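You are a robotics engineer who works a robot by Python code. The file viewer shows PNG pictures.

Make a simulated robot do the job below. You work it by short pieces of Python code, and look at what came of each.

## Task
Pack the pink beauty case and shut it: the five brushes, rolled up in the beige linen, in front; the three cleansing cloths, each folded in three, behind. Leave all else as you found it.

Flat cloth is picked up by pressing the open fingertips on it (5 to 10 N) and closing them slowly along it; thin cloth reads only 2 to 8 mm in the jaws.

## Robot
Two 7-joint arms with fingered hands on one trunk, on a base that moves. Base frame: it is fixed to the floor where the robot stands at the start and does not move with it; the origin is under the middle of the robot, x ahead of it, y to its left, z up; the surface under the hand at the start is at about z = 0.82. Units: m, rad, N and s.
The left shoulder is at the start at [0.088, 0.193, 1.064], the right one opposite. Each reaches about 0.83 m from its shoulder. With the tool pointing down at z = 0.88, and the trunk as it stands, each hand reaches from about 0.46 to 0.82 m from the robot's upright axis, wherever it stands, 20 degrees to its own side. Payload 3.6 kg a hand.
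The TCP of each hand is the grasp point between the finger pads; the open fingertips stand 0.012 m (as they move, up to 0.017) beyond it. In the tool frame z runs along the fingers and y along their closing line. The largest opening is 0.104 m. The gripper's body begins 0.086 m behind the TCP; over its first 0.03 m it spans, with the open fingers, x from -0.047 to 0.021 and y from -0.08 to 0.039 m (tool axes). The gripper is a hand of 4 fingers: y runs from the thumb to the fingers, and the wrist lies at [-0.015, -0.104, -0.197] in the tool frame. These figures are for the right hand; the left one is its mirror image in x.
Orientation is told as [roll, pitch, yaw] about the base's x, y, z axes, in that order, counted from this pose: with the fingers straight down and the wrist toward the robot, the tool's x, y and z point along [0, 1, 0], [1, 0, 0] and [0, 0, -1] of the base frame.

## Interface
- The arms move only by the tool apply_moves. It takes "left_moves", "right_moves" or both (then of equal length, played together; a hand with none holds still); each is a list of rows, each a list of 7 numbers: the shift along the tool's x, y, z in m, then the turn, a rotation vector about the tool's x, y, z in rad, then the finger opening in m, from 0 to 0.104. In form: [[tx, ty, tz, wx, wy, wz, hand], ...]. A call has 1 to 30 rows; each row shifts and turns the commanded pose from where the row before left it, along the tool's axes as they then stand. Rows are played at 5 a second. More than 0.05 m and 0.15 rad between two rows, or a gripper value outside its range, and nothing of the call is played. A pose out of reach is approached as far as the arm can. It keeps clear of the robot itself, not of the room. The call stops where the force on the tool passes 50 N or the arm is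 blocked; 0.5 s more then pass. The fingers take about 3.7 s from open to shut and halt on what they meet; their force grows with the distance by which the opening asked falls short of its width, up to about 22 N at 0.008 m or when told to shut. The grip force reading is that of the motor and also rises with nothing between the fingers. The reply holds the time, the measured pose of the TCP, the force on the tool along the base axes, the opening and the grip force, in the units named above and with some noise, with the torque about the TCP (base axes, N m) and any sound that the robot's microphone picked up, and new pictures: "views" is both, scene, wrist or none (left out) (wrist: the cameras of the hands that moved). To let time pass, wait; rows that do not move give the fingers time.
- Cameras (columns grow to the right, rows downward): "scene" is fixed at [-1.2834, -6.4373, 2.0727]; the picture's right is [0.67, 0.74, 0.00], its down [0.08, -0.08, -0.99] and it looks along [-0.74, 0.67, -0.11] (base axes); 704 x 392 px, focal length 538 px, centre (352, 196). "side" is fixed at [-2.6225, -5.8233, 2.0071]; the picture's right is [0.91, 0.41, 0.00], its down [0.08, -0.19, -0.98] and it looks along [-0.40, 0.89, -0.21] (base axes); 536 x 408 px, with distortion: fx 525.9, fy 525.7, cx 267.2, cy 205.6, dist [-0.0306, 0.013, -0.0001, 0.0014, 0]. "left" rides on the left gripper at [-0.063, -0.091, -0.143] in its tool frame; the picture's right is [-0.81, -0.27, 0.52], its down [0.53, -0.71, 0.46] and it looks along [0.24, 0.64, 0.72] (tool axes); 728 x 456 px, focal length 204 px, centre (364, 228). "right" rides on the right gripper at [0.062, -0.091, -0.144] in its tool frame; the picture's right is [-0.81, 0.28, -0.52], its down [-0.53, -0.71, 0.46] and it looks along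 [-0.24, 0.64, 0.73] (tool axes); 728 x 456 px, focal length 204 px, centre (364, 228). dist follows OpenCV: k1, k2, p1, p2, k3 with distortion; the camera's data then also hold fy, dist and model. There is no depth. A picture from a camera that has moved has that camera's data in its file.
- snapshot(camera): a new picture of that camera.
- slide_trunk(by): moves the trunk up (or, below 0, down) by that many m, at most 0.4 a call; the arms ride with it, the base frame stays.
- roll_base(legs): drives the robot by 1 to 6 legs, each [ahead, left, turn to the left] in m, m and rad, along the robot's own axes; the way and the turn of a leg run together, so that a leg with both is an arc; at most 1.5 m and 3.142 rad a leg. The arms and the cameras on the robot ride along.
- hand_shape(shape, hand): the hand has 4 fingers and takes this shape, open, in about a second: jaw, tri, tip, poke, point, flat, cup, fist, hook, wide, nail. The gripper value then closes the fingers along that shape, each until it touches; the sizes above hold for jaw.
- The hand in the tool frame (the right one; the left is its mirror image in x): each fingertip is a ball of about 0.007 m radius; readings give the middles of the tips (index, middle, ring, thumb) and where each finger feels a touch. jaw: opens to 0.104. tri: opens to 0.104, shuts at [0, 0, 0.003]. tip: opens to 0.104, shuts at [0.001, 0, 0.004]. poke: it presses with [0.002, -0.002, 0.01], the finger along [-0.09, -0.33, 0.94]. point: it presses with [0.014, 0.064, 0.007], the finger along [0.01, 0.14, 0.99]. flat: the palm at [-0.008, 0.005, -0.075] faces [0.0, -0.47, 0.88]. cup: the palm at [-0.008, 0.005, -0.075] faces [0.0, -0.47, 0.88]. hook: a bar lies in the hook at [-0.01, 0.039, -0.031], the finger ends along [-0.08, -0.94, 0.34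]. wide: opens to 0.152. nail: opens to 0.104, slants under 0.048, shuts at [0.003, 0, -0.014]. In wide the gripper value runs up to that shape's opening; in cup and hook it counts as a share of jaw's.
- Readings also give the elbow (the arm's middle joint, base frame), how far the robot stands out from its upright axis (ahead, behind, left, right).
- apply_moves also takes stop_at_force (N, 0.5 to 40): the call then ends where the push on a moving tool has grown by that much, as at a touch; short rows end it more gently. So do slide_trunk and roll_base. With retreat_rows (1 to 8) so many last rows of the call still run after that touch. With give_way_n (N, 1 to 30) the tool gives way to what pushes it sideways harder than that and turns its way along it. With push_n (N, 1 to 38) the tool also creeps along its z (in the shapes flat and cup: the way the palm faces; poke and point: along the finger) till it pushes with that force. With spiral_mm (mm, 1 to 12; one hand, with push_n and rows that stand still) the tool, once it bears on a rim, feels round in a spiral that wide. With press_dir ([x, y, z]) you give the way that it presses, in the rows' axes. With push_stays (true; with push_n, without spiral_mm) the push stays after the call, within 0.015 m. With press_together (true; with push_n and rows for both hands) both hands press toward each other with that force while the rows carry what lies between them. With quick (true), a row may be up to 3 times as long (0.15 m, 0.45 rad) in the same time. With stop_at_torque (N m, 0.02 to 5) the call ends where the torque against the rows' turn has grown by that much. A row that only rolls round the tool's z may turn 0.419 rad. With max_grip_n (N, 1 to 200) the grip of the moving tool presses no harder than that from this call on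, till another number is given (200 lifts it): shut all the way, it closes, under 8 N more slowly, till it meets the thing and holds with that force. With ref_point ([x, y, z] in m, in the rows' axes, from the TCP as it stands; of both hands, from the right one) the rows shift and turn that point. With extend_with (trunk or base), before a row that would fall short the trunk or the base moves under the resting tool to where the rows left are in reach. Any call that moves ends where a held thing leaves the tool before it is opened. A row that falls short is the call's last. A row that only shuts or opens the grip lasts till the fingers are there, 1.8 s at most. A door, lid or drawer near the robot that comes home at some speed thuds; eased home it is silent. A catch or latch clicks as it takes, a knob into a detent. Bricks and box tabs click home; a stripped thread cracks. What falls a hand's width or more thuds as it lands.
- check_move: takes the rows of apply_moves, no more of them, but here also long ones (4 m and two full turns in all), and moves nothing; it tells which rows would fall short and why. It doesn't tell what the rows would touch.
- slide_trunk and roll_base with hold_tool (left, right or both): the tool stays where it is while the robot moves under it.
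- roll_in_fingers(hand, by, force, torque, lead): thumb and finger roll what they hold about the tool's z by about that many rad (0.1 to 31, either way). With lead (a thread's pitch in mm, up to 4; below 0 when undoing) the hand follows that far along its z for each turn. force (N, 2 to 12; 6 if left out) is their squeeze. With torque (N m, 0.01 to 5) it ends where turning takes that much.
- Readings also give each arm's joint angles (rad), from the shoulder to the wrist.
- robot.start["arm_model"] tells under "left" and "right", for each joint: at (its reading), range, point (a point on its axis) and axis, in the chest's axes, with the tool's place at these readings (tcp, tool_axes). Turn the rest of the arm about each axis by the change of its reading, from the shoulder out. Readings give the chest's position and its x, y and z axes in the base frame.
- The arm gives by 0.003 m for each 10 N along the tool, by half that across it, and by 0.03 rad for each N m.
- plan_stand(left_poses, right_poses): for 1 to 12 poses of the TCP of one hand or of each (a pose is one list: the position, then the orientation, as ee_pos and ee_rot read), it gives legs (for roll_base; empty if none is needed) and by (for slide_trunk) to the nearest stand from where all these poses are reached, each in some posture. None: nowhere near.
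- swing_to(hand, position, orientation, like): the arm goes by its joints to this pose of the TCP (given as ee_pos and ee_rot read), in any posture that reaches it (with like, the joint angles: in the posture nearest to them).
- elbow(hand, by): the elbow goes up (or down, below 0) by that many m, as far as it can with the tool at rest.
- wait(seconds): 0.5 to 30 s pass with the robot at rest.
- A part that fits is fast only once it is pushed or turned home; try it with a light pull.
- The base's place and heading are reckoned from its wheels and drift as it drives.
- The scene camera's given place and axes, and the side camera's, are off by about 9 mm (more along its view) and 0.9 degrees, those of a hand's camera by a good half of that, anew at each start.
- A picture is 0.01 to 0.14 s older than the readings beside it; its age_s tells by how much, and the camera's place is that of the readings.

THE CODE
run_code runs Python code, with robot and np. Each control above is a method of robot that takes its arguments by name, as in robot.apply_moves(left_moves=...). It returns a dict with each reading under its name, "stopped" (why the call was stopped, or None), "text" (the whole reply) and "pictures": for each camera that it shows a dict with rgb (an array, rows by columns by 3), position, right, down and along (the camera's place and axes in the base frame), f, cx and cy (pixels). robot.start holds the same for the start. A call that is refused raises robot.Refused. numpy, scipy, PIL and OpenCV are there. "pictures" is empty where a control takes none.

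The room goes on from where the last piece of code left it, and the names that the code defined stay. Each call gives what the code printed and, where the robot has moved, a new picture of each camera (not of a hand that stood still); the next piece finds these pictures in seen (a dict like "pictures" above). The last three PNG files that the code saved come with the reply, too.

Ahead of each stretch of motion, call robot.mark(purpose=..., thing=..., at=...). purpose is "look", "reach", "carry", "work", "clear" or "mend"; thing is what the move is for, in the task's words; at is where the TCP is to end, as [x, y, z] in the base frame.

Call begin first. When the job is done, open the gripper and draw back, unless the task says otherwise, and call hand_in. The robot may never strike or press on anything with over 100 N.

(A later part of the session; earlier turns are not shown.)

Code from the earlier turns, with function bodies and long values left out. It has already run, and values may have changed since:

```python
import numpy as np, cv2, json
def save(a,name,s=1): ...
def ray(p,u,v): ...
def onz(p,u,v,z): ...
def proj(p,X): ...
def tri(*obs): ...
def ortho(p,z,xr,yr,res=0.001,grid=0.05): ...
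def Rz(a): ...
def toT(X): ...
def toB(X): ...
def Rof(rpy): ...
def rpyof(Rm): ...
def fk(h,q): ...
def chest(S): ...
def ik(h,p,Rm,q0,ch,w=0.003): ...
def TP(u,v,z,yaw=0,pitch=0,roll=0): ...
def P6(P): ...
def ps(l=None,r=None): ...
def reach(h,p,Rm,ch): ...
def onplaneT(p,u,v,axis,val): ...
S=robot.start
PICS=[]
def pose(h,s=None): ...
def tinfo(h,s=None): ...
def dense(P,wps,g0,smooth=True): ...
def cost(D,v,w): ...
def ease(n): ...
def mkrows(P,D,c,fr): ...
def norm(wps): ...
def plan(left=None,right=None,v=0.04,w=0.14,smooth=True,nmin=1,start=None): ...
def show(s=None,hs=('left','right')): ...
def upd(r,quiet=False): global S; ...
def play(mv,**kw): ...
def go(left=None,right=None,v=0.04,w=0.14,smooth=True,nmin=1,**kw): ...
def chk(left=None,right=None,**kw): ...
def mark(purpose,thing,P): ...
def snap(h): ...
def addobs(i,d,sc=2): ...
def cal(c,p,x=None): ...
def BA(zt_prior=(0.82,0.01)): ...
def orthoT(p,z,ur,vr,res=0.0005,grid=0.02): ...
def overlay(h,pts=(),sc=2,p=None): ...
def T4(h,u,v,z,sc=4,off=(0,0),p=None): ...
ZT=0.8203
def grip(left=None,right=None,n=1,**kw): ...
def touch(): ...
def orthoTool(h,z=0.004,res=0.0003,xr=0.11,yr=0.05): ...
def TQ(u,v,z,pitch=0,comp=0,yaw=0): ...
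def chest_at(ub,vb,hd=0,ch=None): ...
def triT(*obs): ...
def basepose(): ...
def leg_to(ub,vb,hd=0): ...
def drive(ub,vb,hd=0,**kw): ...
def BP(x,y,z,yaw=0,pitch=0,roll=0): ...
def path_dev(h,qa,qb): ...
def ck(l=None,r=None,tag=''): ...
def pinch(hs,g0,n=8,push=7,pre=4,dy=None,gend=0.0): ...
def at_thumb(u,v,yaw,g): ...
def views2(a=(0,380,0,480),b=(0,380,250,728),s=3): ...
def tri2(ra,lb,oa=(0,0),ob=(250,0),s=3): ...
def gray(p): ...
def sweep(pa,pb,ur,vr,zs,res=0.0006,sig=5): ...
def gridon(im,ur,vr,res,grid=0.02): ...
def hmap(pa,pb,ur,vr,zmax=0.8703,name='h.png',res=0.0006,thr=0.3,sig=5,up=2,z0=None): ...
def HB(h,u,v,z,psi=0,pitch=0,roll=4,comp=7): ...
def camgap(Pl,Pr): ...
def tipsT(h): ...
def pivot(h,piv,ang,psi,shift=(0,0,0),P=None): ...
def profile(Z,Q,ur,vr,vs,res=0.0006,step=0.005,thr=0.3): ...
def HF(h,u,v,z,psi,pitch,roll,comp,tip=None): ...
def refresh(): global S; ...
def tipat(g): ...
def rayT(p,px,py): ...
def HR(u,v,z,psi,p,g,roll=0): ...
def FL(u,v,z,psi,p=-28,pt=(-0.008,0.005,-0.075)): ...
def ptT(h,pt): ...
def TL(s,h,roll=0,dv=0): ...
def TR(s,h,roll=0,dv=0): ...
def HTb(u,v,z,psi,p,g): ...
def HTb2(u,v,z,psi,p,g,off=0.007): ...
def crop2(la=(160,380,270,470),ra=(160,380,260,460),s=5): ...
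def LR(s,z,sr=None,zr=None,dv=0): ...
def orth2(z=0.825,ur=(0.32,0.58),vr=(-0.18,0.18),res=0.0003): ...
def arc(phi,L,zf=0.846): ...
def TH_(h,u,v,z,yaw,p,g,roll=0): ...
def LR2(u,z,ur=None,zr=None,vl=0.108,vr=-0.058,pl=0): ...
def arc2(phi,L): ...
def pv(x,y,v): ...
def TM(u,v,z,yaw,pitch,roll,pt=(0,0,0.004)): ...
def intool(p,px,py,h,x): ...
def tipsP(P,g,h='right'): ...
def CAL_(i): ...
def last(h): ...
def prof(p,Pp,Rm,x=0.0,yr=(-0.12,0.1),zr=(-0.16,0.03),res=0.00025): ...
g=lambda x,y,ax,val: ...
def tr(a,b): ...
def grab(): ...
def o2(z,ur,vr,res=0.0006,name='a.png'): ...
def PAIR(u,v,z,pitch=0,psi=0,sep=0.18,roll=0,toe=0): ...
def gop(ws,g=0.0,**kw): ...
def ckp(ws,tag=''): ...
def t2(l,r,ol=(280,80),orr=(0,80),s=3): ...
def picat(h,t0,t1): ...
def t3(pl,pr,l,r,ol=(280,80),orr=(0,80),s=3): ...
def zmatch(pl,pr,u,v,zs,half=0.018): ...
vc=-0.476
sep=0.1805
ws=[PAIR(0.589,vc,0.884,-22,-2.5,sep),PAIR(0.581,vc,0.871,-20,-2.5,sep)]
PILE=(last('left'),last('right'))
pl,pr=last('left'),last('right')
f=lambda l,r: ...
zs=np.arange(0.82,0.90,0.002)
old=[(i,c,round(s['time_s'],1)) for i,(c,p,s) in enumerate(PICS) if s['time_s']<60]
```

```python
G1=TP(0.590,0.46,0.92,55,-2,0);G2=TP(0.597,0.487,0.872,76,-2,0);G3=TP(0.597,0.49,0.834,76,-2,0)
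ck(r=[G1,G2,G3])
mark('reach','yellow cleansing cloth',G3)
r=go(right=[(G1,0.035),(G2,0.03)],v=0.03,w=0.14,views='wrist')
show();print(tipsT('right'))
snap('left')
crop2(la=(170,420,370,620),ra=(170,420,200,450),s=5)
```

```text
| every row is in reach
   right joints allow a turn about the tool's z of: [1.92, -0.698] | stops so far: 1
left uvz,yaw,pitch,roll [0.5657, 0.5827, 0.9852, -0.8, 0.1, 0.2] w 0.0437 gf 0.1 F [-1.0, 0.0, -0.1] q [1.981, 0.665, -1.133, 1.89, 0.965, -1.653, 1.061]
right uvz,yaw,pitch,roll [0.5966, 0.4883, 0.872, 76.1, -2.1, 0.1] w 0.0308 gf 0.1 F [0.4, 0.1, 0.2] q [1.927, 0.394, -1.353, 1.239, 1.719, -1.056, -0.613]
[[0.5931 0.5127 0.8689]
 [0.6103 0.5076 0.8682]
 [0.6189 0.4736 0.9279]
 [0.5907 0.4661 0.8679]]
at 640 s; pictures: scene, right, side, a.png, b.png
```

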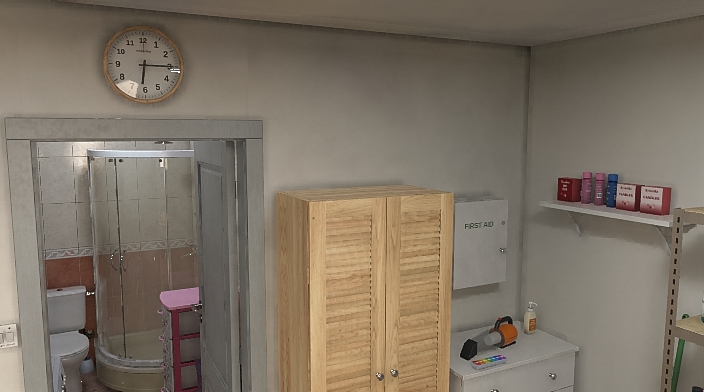

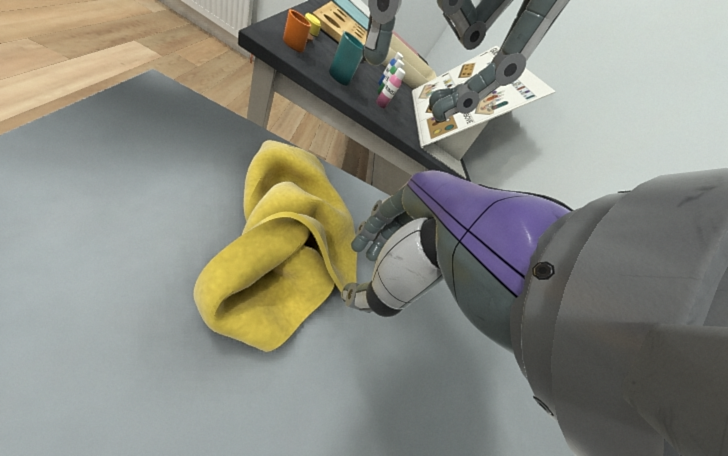

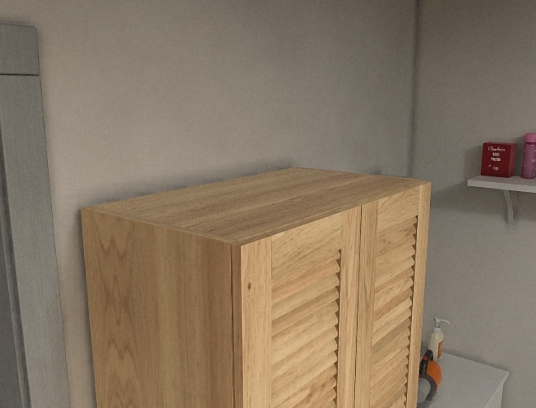

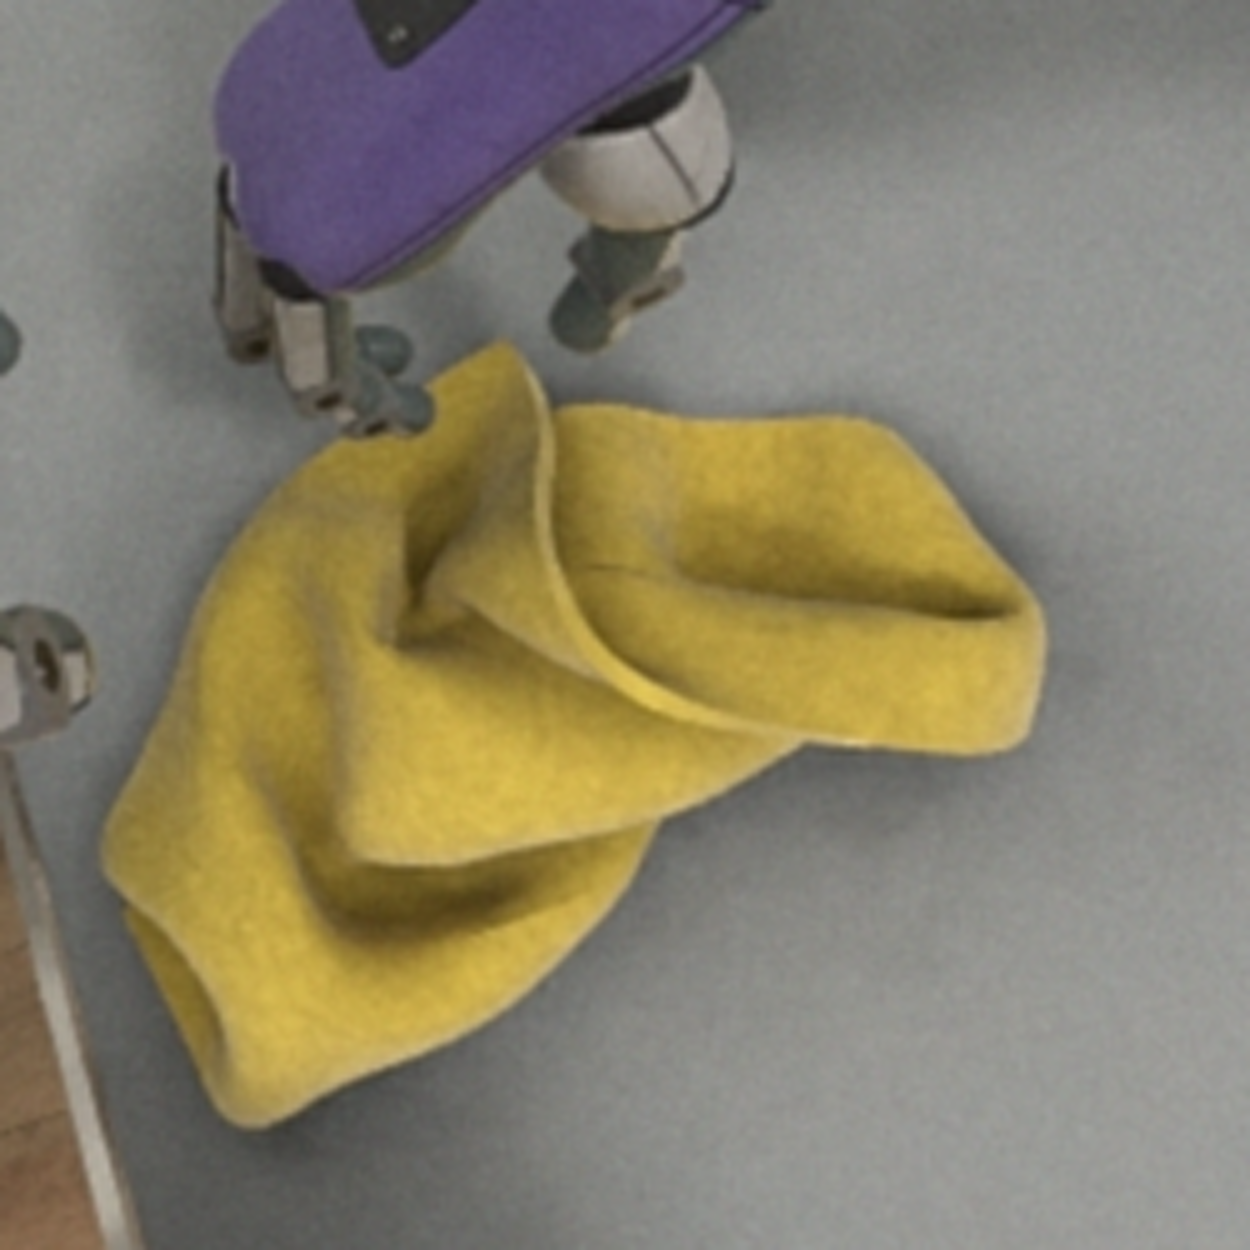

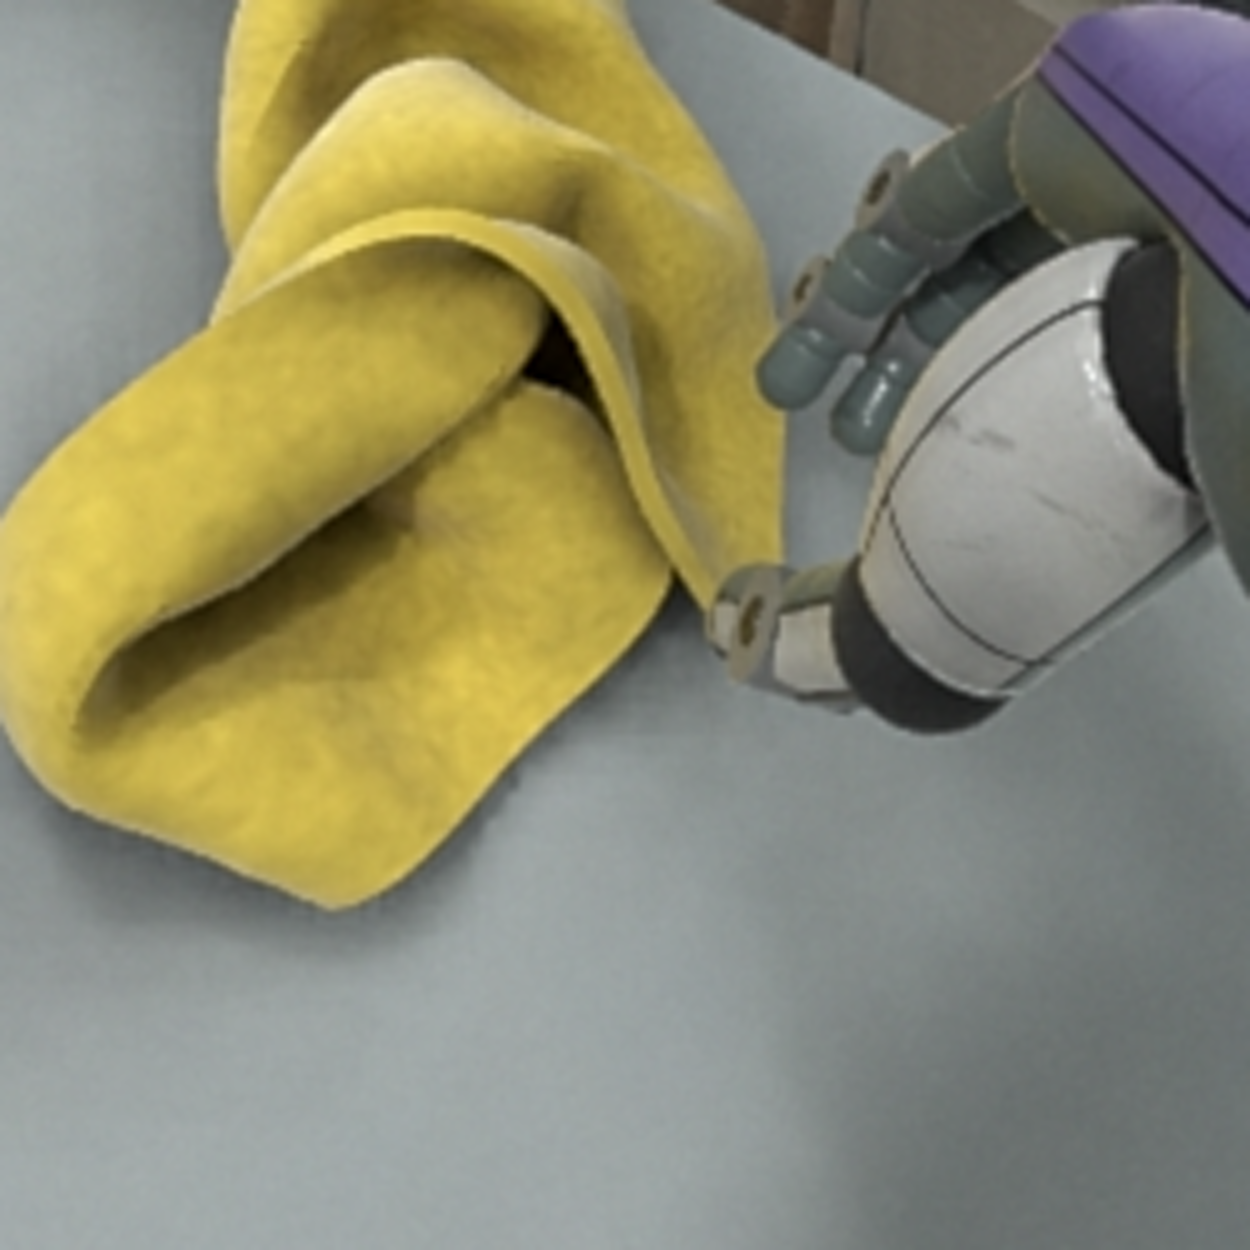

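```python
pl,pr=last('left'),last('right')
def curve3(pl,pr,lp,rp,ol,orr,s):
    rp=np.array(rp,float);d=np.vstack([np.linspace(a,b,40) for a,b in zip(rp[:-1],rp[1:])])
    for l in lp:
        best=min((t3(pl,pr,l,q,ol,orr,s) for q in d),key=lambda x:x[1]);print(l,best)
curve3(pl,pr,[(515,345),(533,385),(545,430),(541,500),(556,580),(600,660)],[(760,680),(715,600),(690,560),(650,495),(620,410),(580,320),(510,250),(430,222),(340,240)],(370,170),(200,170),5)
print('far edge');curve3(pl,pr,[(500,342),(460,363),(425,385),(330,450)],[(780,680),(782,560),(783,420),(765,260)],(370,170),(200,170),5)
print('lump');curve3(pl,pr,[(560,407),(600,403),(700,417),(800,415)],[(530,378),(590,410),(668,560),(665,600),(520,750),(400,880)],(370,170),(200,170),5)
```

```text
(515, 345) ([0.6173, 0.4727, 0.8171], 0.0)
(533, 385) ([0.5957, 0.479, 0.8373], 0.0)
(545, 430) ([0.5786, 0.4856, 0.8507], 0.0)
(541, 500) ([0.558, 0.4984, 0.87], 0.0)
(556, 580) ([0.5398, 0.5066, 0.8775], 0.0001)
(600, 660) ([0.5236, 0.5086, 0.8724], 0.0)
far edge
(500, 342) ([0.5987, 0.4824, 0.864], 0.0)
(460, 363) ([0.604, 0.492, 0.8534], 0.0)
(425, 385) ([0.6046, 0.5024, 0.8511], 0.0)
(330, 450) ([0.6074, 0.5335, 0.8386], 0.0)
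lump
(560, 407) ([0.5831, 0.4788, 0.8471], 0.0001)
(600, 403) ([0.5719, 0.4745, 0.8672], 0.0001)
(700, 417) ([0.5472, 0.4694, 0.9043], 0.0)
(800, 415) ([0.5627, 0.4325, 0.8218], 0.0001)
at 640 s; pictures: none, as the robot has not moved
```

```python
G3=TP(0.5965,0.4915,0.8345,84,-3,0)
r=go(right=[(TP(0.5965,0.490,0.85,83,-3,0),0.03),(G3,0.03)],v=0.01,stop_at_force=4,views='wrist')
show(hs=('right',));touch();print(tipsT('right'))
snap('left');crop2(la=(170,420,370,620),ra=(170,420,200,450),s=5)
```

```text
right joints allow a turn about the tool's z of: [2.094, -0.524] | stops so far: 1
right uvz,yaw,pitch,roll [0.5967, 0.4907, 0.8345, 83.9, -2.9, 0.0] w 0.0308 gf 0.1 F [0.6, 0.1, 1.5] q [1.85, 0.335, -1.318, 1.105, 1.773, -1.096, -0.869]
left touch None tips [[-0.0086, 0.0285, 0.0041], [0.0085, 0.0295, 0.0038], [0.0248, -0.007, -0.055], [0.0013, -0.03, 0.0027]]
right touch None tips [[0.0092, 0.0227, 0.004], [-0.0087, 0.0219, 0.0046], [-0.0251, -0.0068, -0.0562], [0.0004, -0.0231, 0.0032]]
[[0.59   0.5144 0.8317]
 [0.6077 0.5117 0.831 ]
 [0.6206 0.4784 0.8903]
 [0.5939 0.4679 0.8301]]
at 642 s; pictures: scene, right, side, a.png, b.png
```

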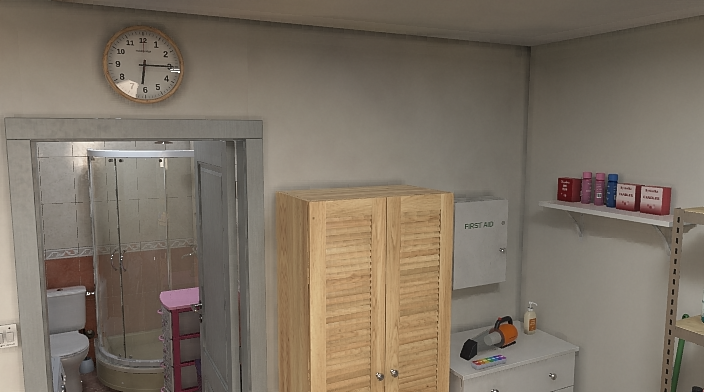

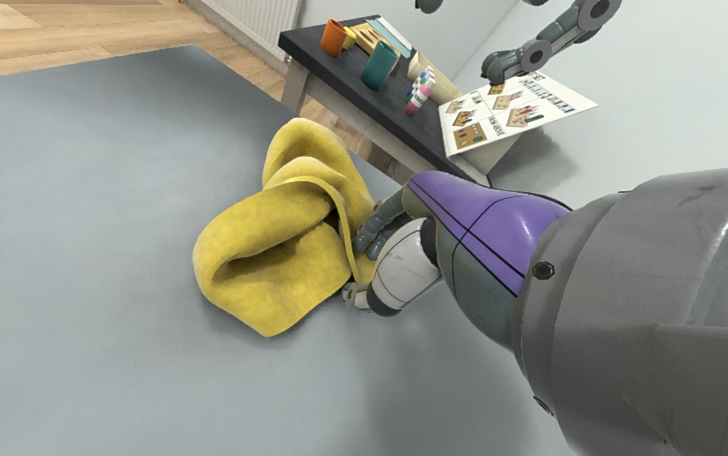

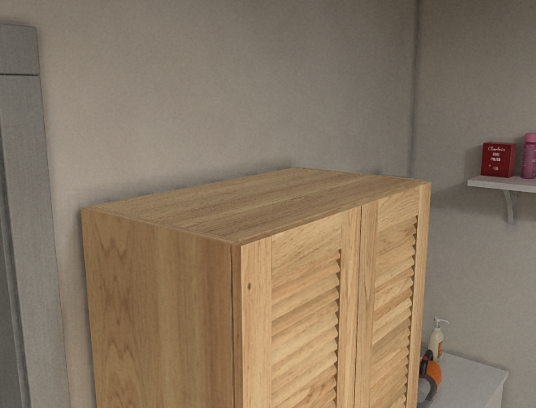

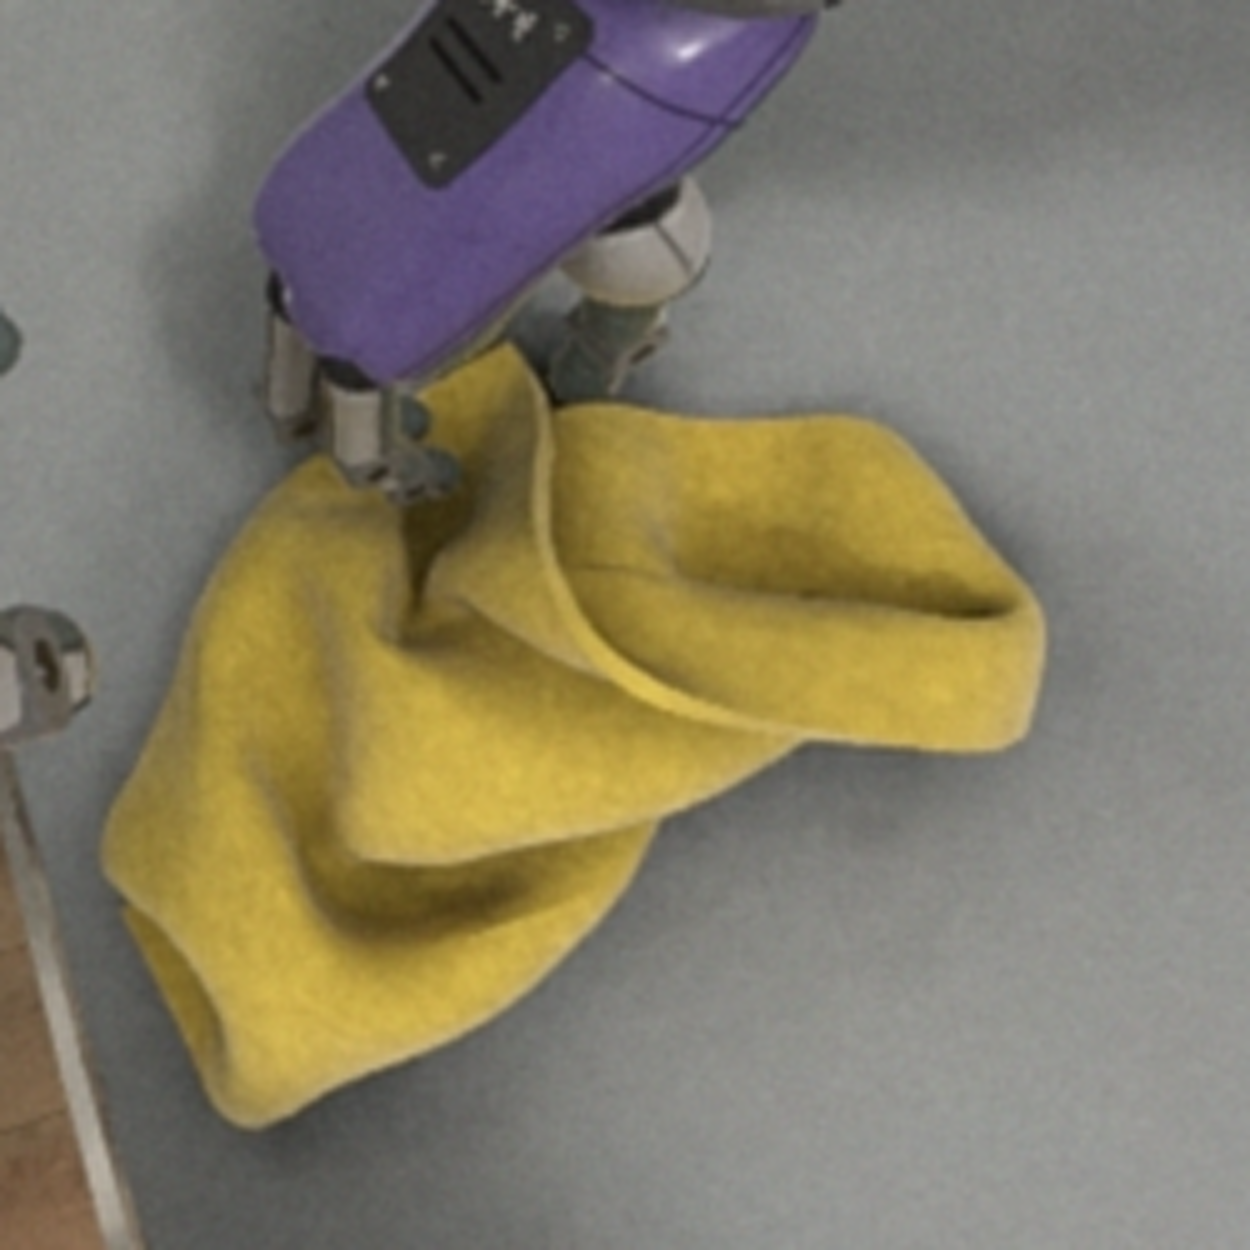

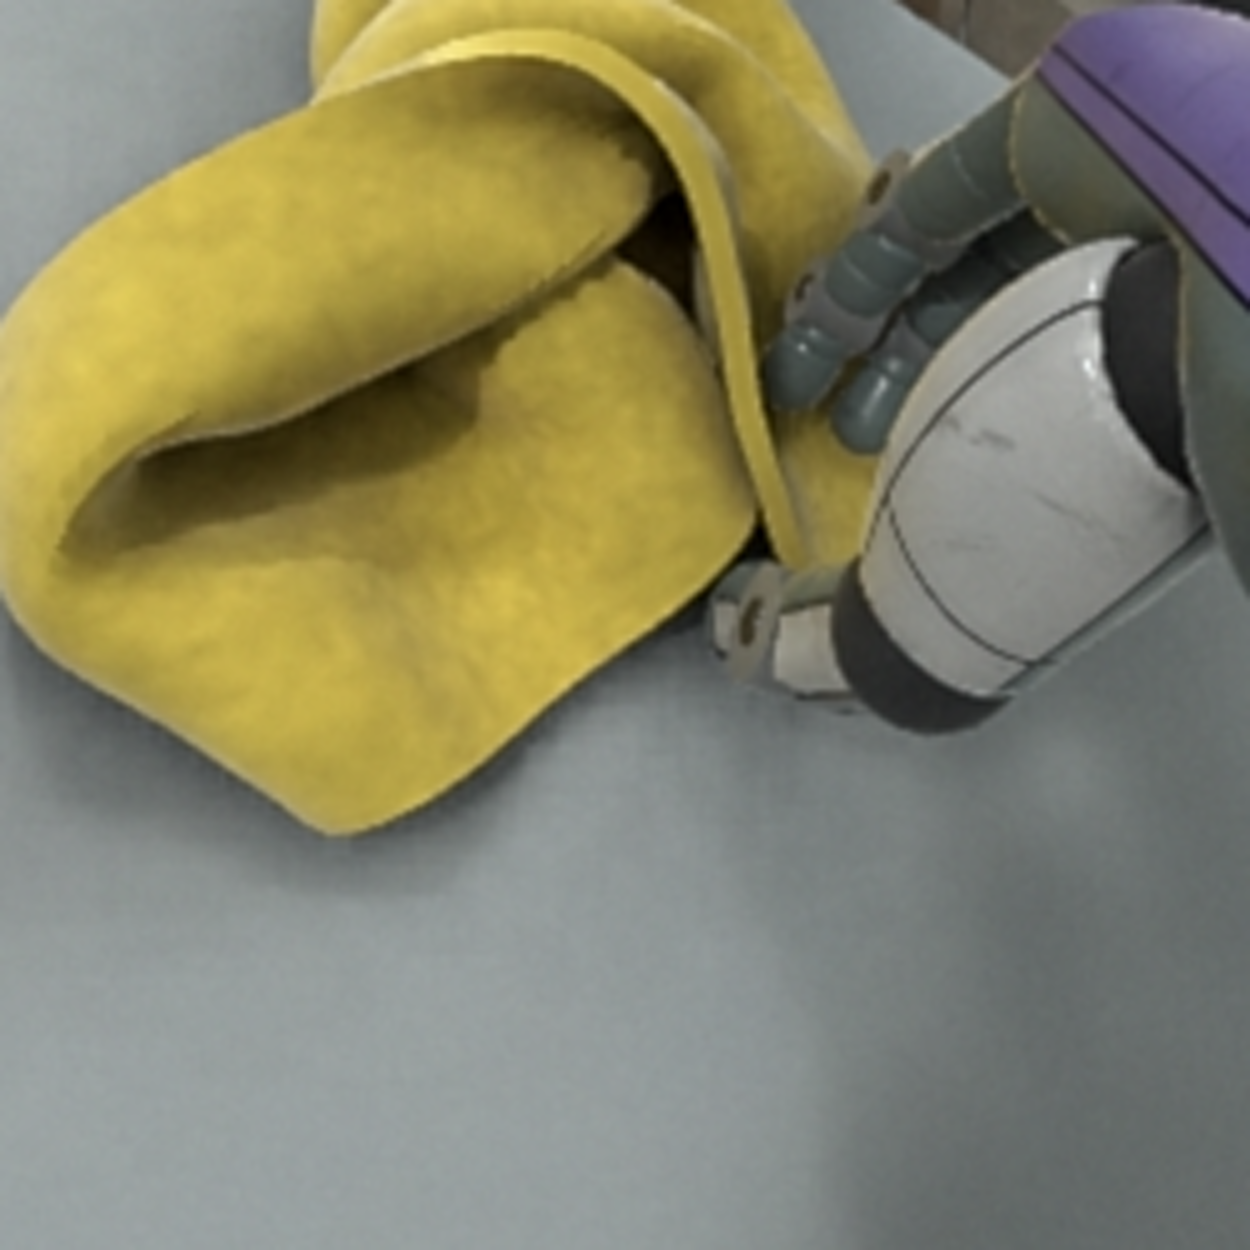

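```python
r=go(right=[(TP(0.5965,0.4915,0.8335,84,-6,0),0.03)],nmin=2)
r=pinch(('right',),0.03,n=6,push=4,pre=2)
show(hs=('right',));touch();print(tipsT('right'))
snap('left');crop2(la=(170,420,370,620),ra=(170,420,200,450),s=5)
```

```text
right_touch: [-, -, -, [0.0031, -0.0267, 0.0115]] | right joints allow a turn about the tool's z of: [2.094, -0.524] | stops so far: 1
   right joints allow a turn about the tool's z of: [2.094, -0.524] | stops so far: 1
right uvz,yaw,pitch,roll [0.5971, 0.4922, 0.8324, 83.8, -6.3, -0.2] w 0.0062 gf 21.8 F [1.0, 0.9, 4.1] q [1.813, 0.354, -1.281, 1.115, 1.796, -1.066, -0.909]
left touch None tips [[-0.0086, 0.0285, 0.0041], [0.0085, 0.0295, 0.0038], [0.0248, -0.007, -0.055], [0.0013, -0.03, 0.0027]]
right touch None tips [[0.0084, 0.0082, 0.0033], [-0.0102, 0.008, 0.0015], [-0.0254, -0.0052, -0.0661], [0.0002, -0.0026, 0.0002]]
[[0.5897 0.5016 0.83  ]
 [0.6081 0.4992 0.8318]
 [0.6208 0.4772 0.8976]
 [0.5966 0.4897 0.8319]]
at 646 s; pictures: scene, right, side, a.png, b.png
```

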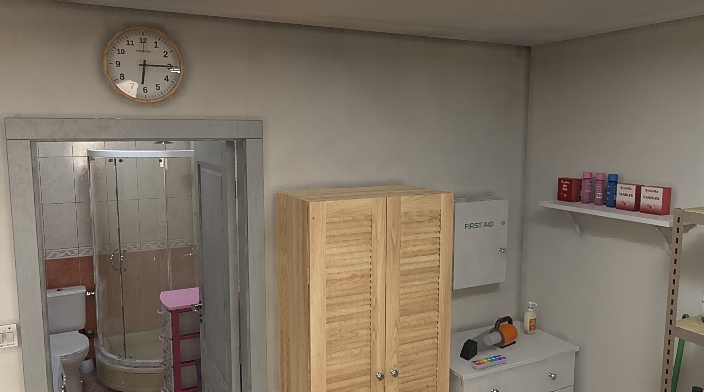

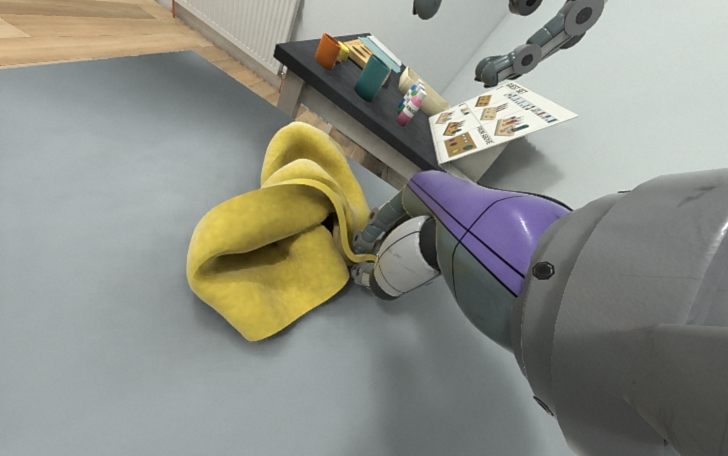

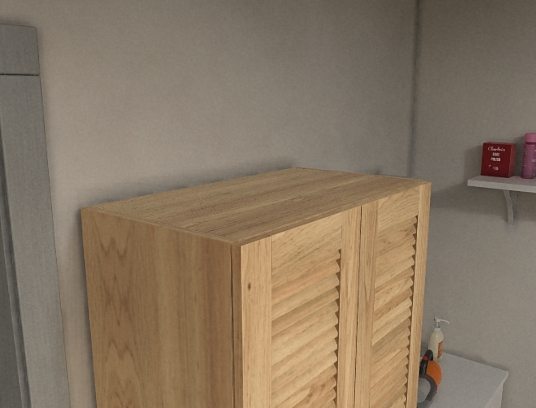

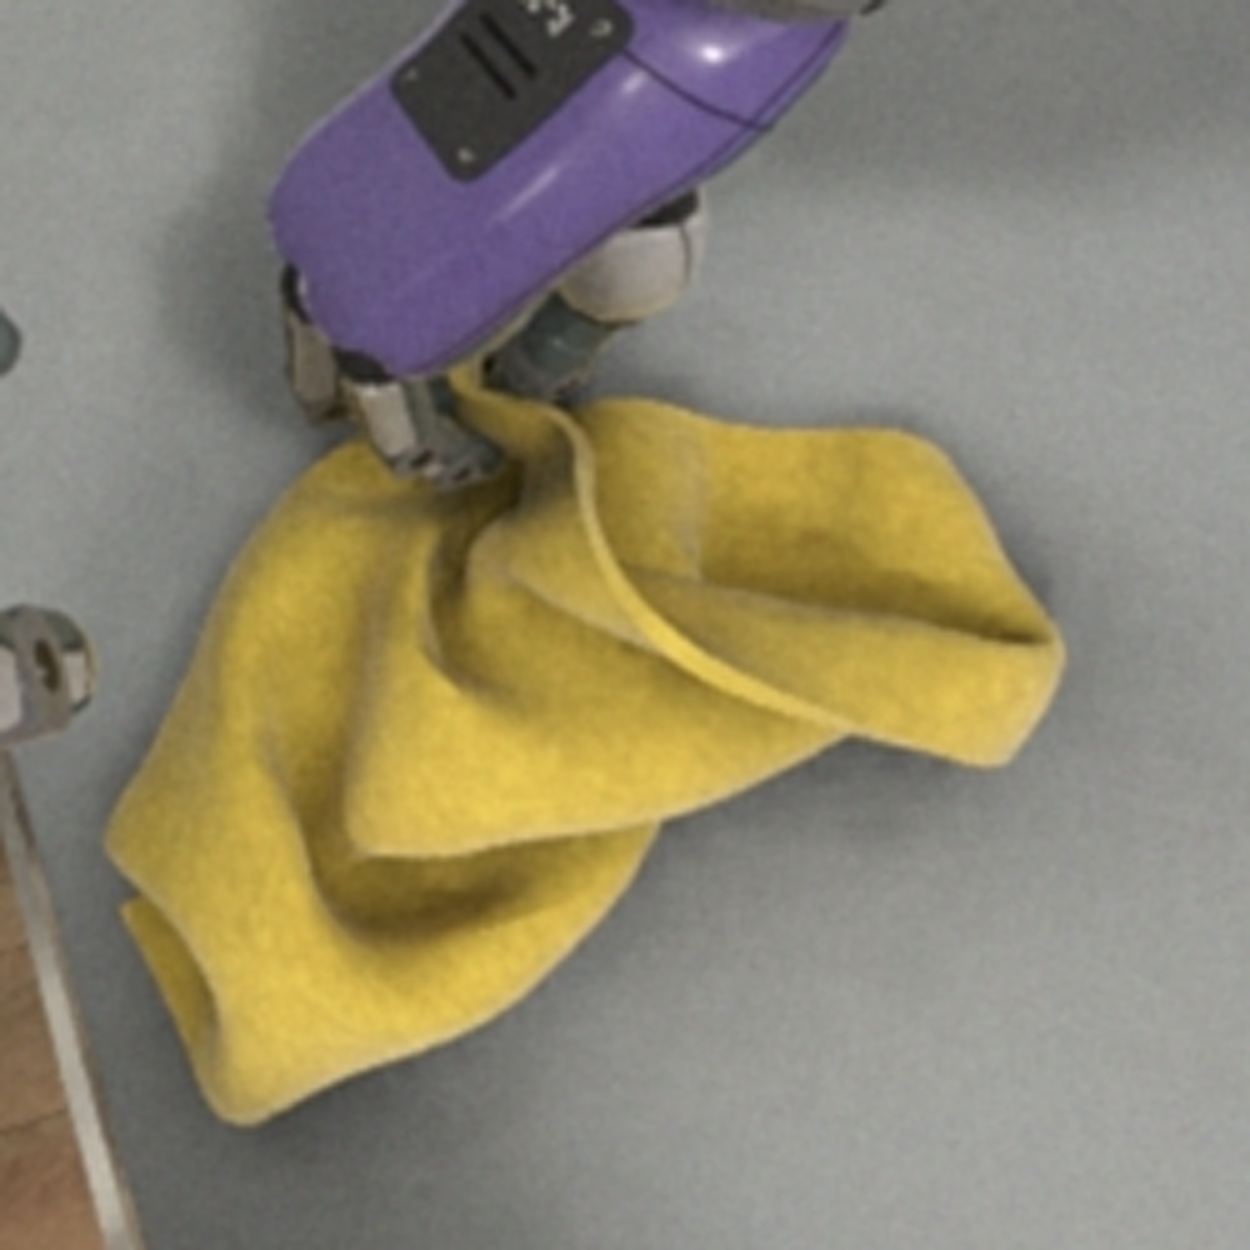

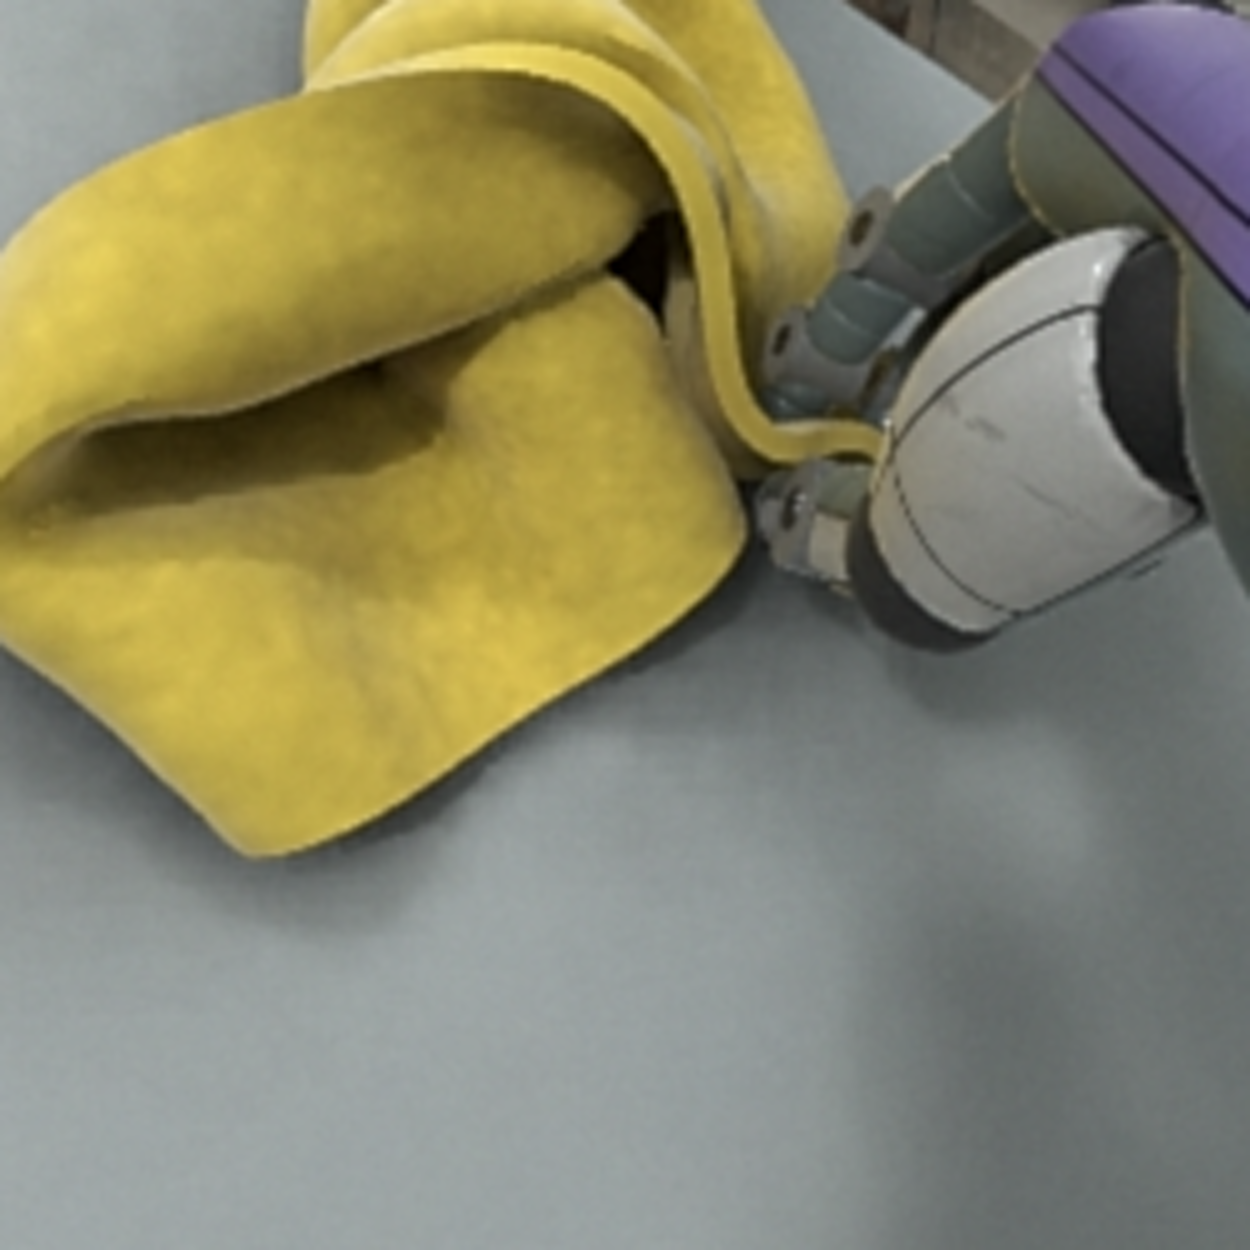

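```python
H=[TP(0.595,0.47,0.89,78,-6,0),TP(0.585,0.42,1.0,55,-8,0),TP(0.575,0.39,1.09,30,-12,0),TP(0.575,0.385,1.17,12,-18,0)]
ck(r=H);print([round(camgap(pose('left'),x),3) for x in H])
mark('work','yellow cleansing cloth',H[-1])
r=go(right=[(x,0) for x in H],v=0.028,w=0.12,views='wrist')
show()
snap('left');save(last('left')['rgb'],'a.png',2);save(last('right')['rgb'][100:456,100:500],'b.png',3)
```

```text
| every row is in reach
[np.float64(0.18), np.float64(0.155), np.float64(0.164), np.float64(0.187)]
   right joints allow a turn about the tool's z of: [2.443, -2.094] | stops so far: 1
left uvz,yaw,pitch,roll [0.5657, 0.5827, 0.9848, -0.8, 0.1, 0.2] w 0.0437 gf 0.1 F [-1.1, 0.5, -0.2] q [1.979, 0.665, -1.134, 1.89, 0.965, -1.651, 1.061]
right uvz,yaw,pitch,roll [0.5754, 0.3857, 1.1688, 12.4, -18.1, -0.5] w 0.0066 gf 22.3 F [-0.1, 0.4, 0.3] q [2.461, 0.703, -1.276, 1.82, 1.183, -1.405, 0.902]
at 650 s; pictures: scene, right, side, a.png, b.png
```

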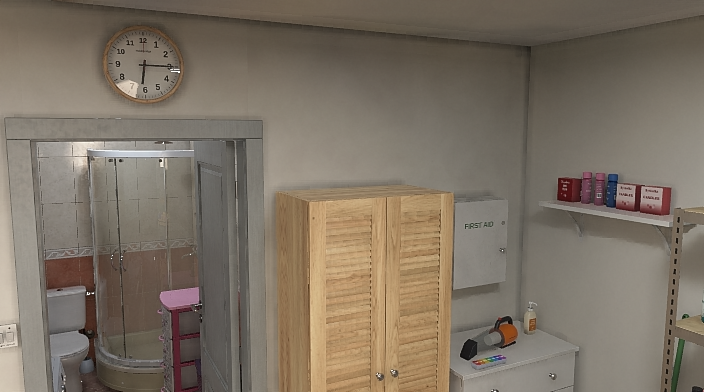

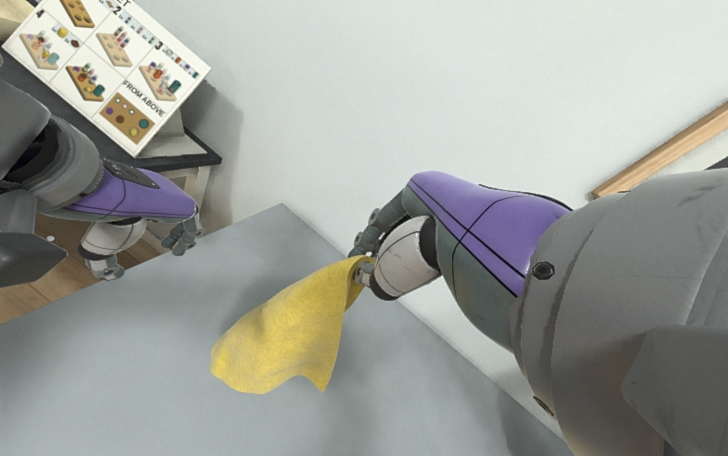

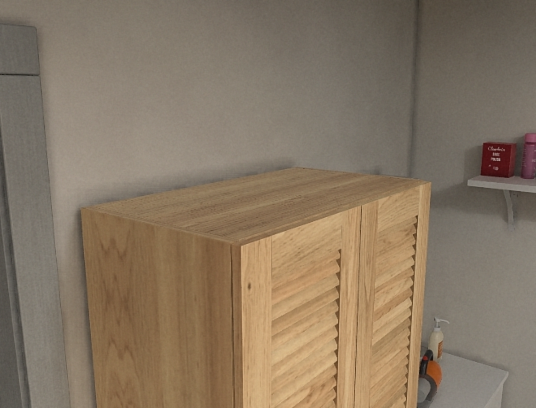

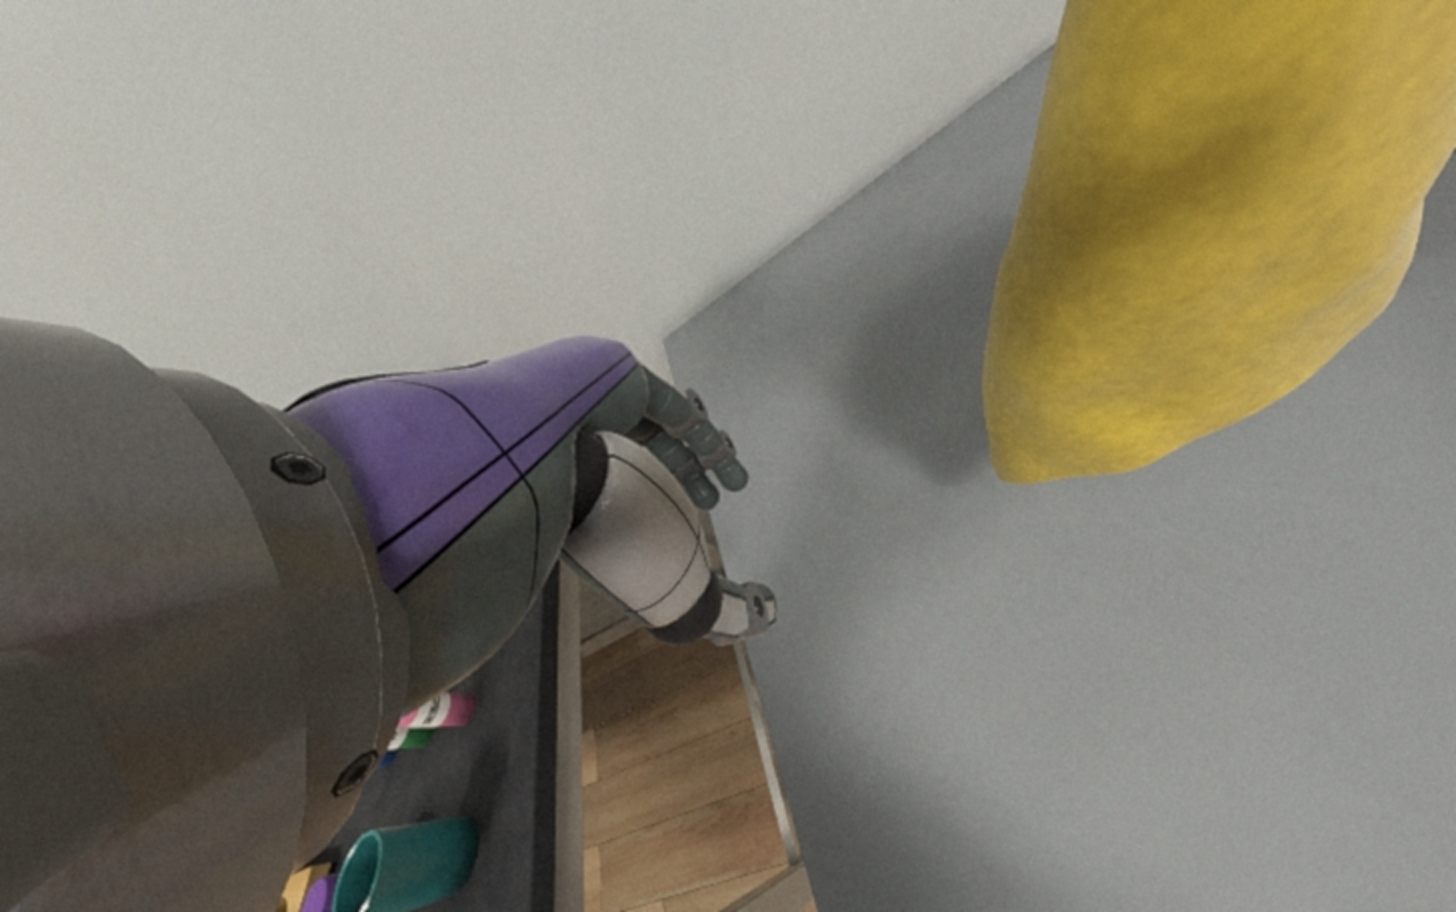

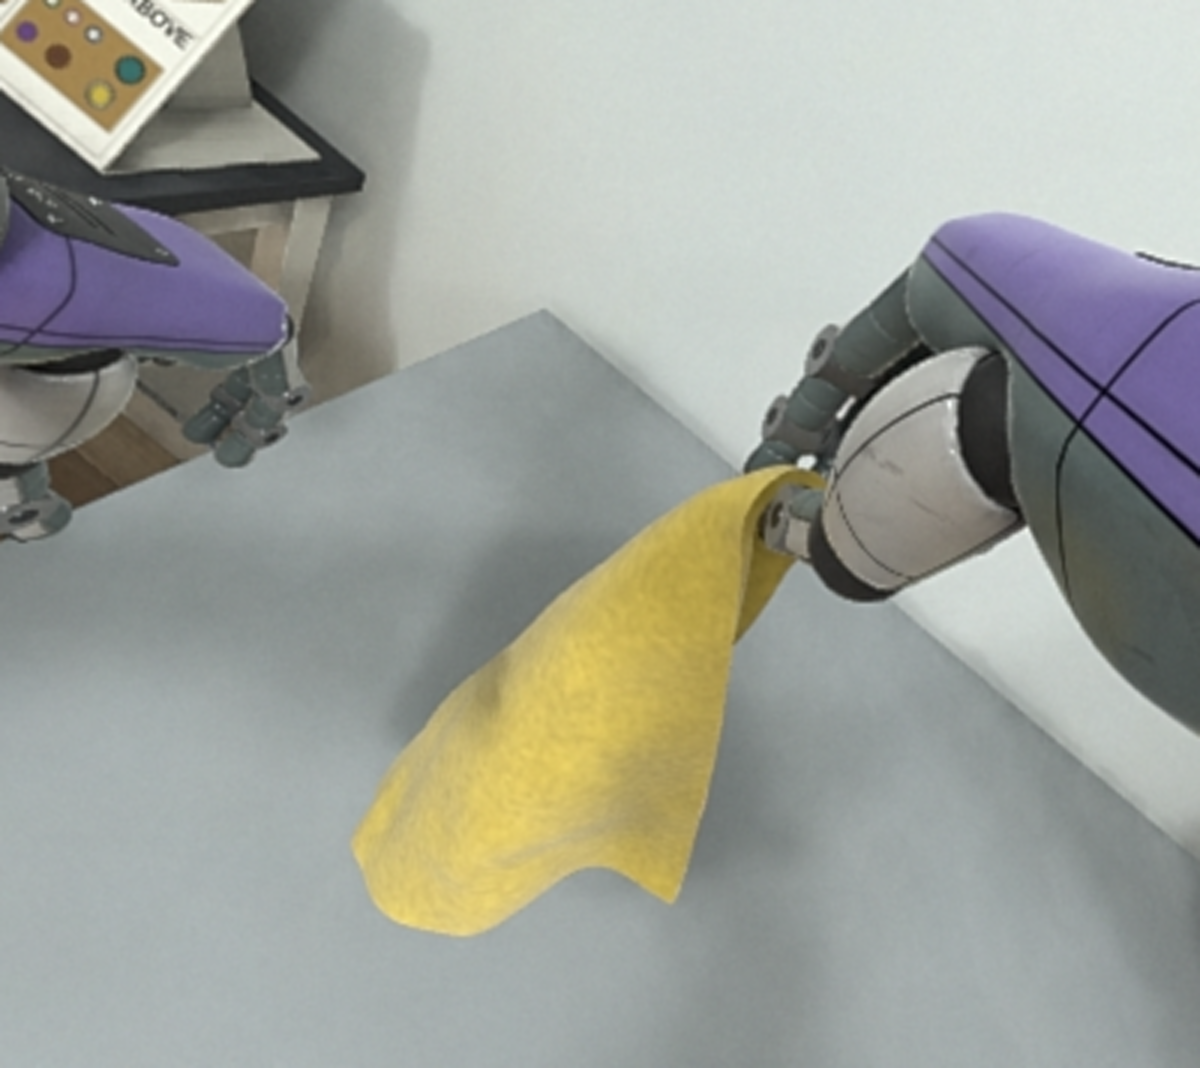

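```python
import time;time.sleep(2)
pr=snap('right');pl=snap('left');pr,pl=last('right'),last('left')
save(pl['rgb'][0:300,400:728],'a.png',4);save(pr['rgb'][220:430,180:400],'b.png',5)
Pp=toT(pose('right')[0])
for px in [(324,401),(338,345),(345,310)]:
    for z in (0.93,0.95,1.0,1.05,1.1):
        q=onplaneT(pr,*px,2,z);print(px,q.round(3),round(np.linalg.norm(q-Pp),3),proj(pl,toB(q)).round(0))
```

```text
(324, 401) [0.575 0.281 0.93 ] 0.261 [735.  78.]
(324, 401) [0.567 0.289 0.95 ] 0.24 [763.  59.]
(324, 401) [0.547 0.308 1.   ] 0.188 [886. -25.]
(324, 401) [0.526 0.327 1.05 ] 0.141 [1272. -289.]
(324, 401) [0.506 0.346 1.1  ] 0.106 [-9161.  6854.]
(338, 345) [0.657 0.295 0.93 ] 0.268 [599.  69.]
(338, 345) [0.644 0.301 0.95 ] 0.244 [612.  55.]
(338, 345) [0.612 0.318 1.   ] 0.185 [664.  -1.]
(338, 345) [0.58  0.335 1.05 ] 0.129 [ 786. -132.]
(338, 345) [0.548 0.352 1.1  ] 0.081 [1404. -798.]
(345, 310) [0.728 0.31  0.93 ] 0.293 [527.  67.]
(345, 310) [0.711 0.316 0.95 ] 0.267 [535.  55.]
(345, 310) [0.669 0.331 1.   ] 0.201 [563.  12.]
(345, 310) [0.627 0.346 1.05 ] 0.136 [622. -76.]
(345, 310) [0.585 0.36  1.1  ] 0.074 [ 819. -372.]
at 653 s; pictures: a.png, b.png
```

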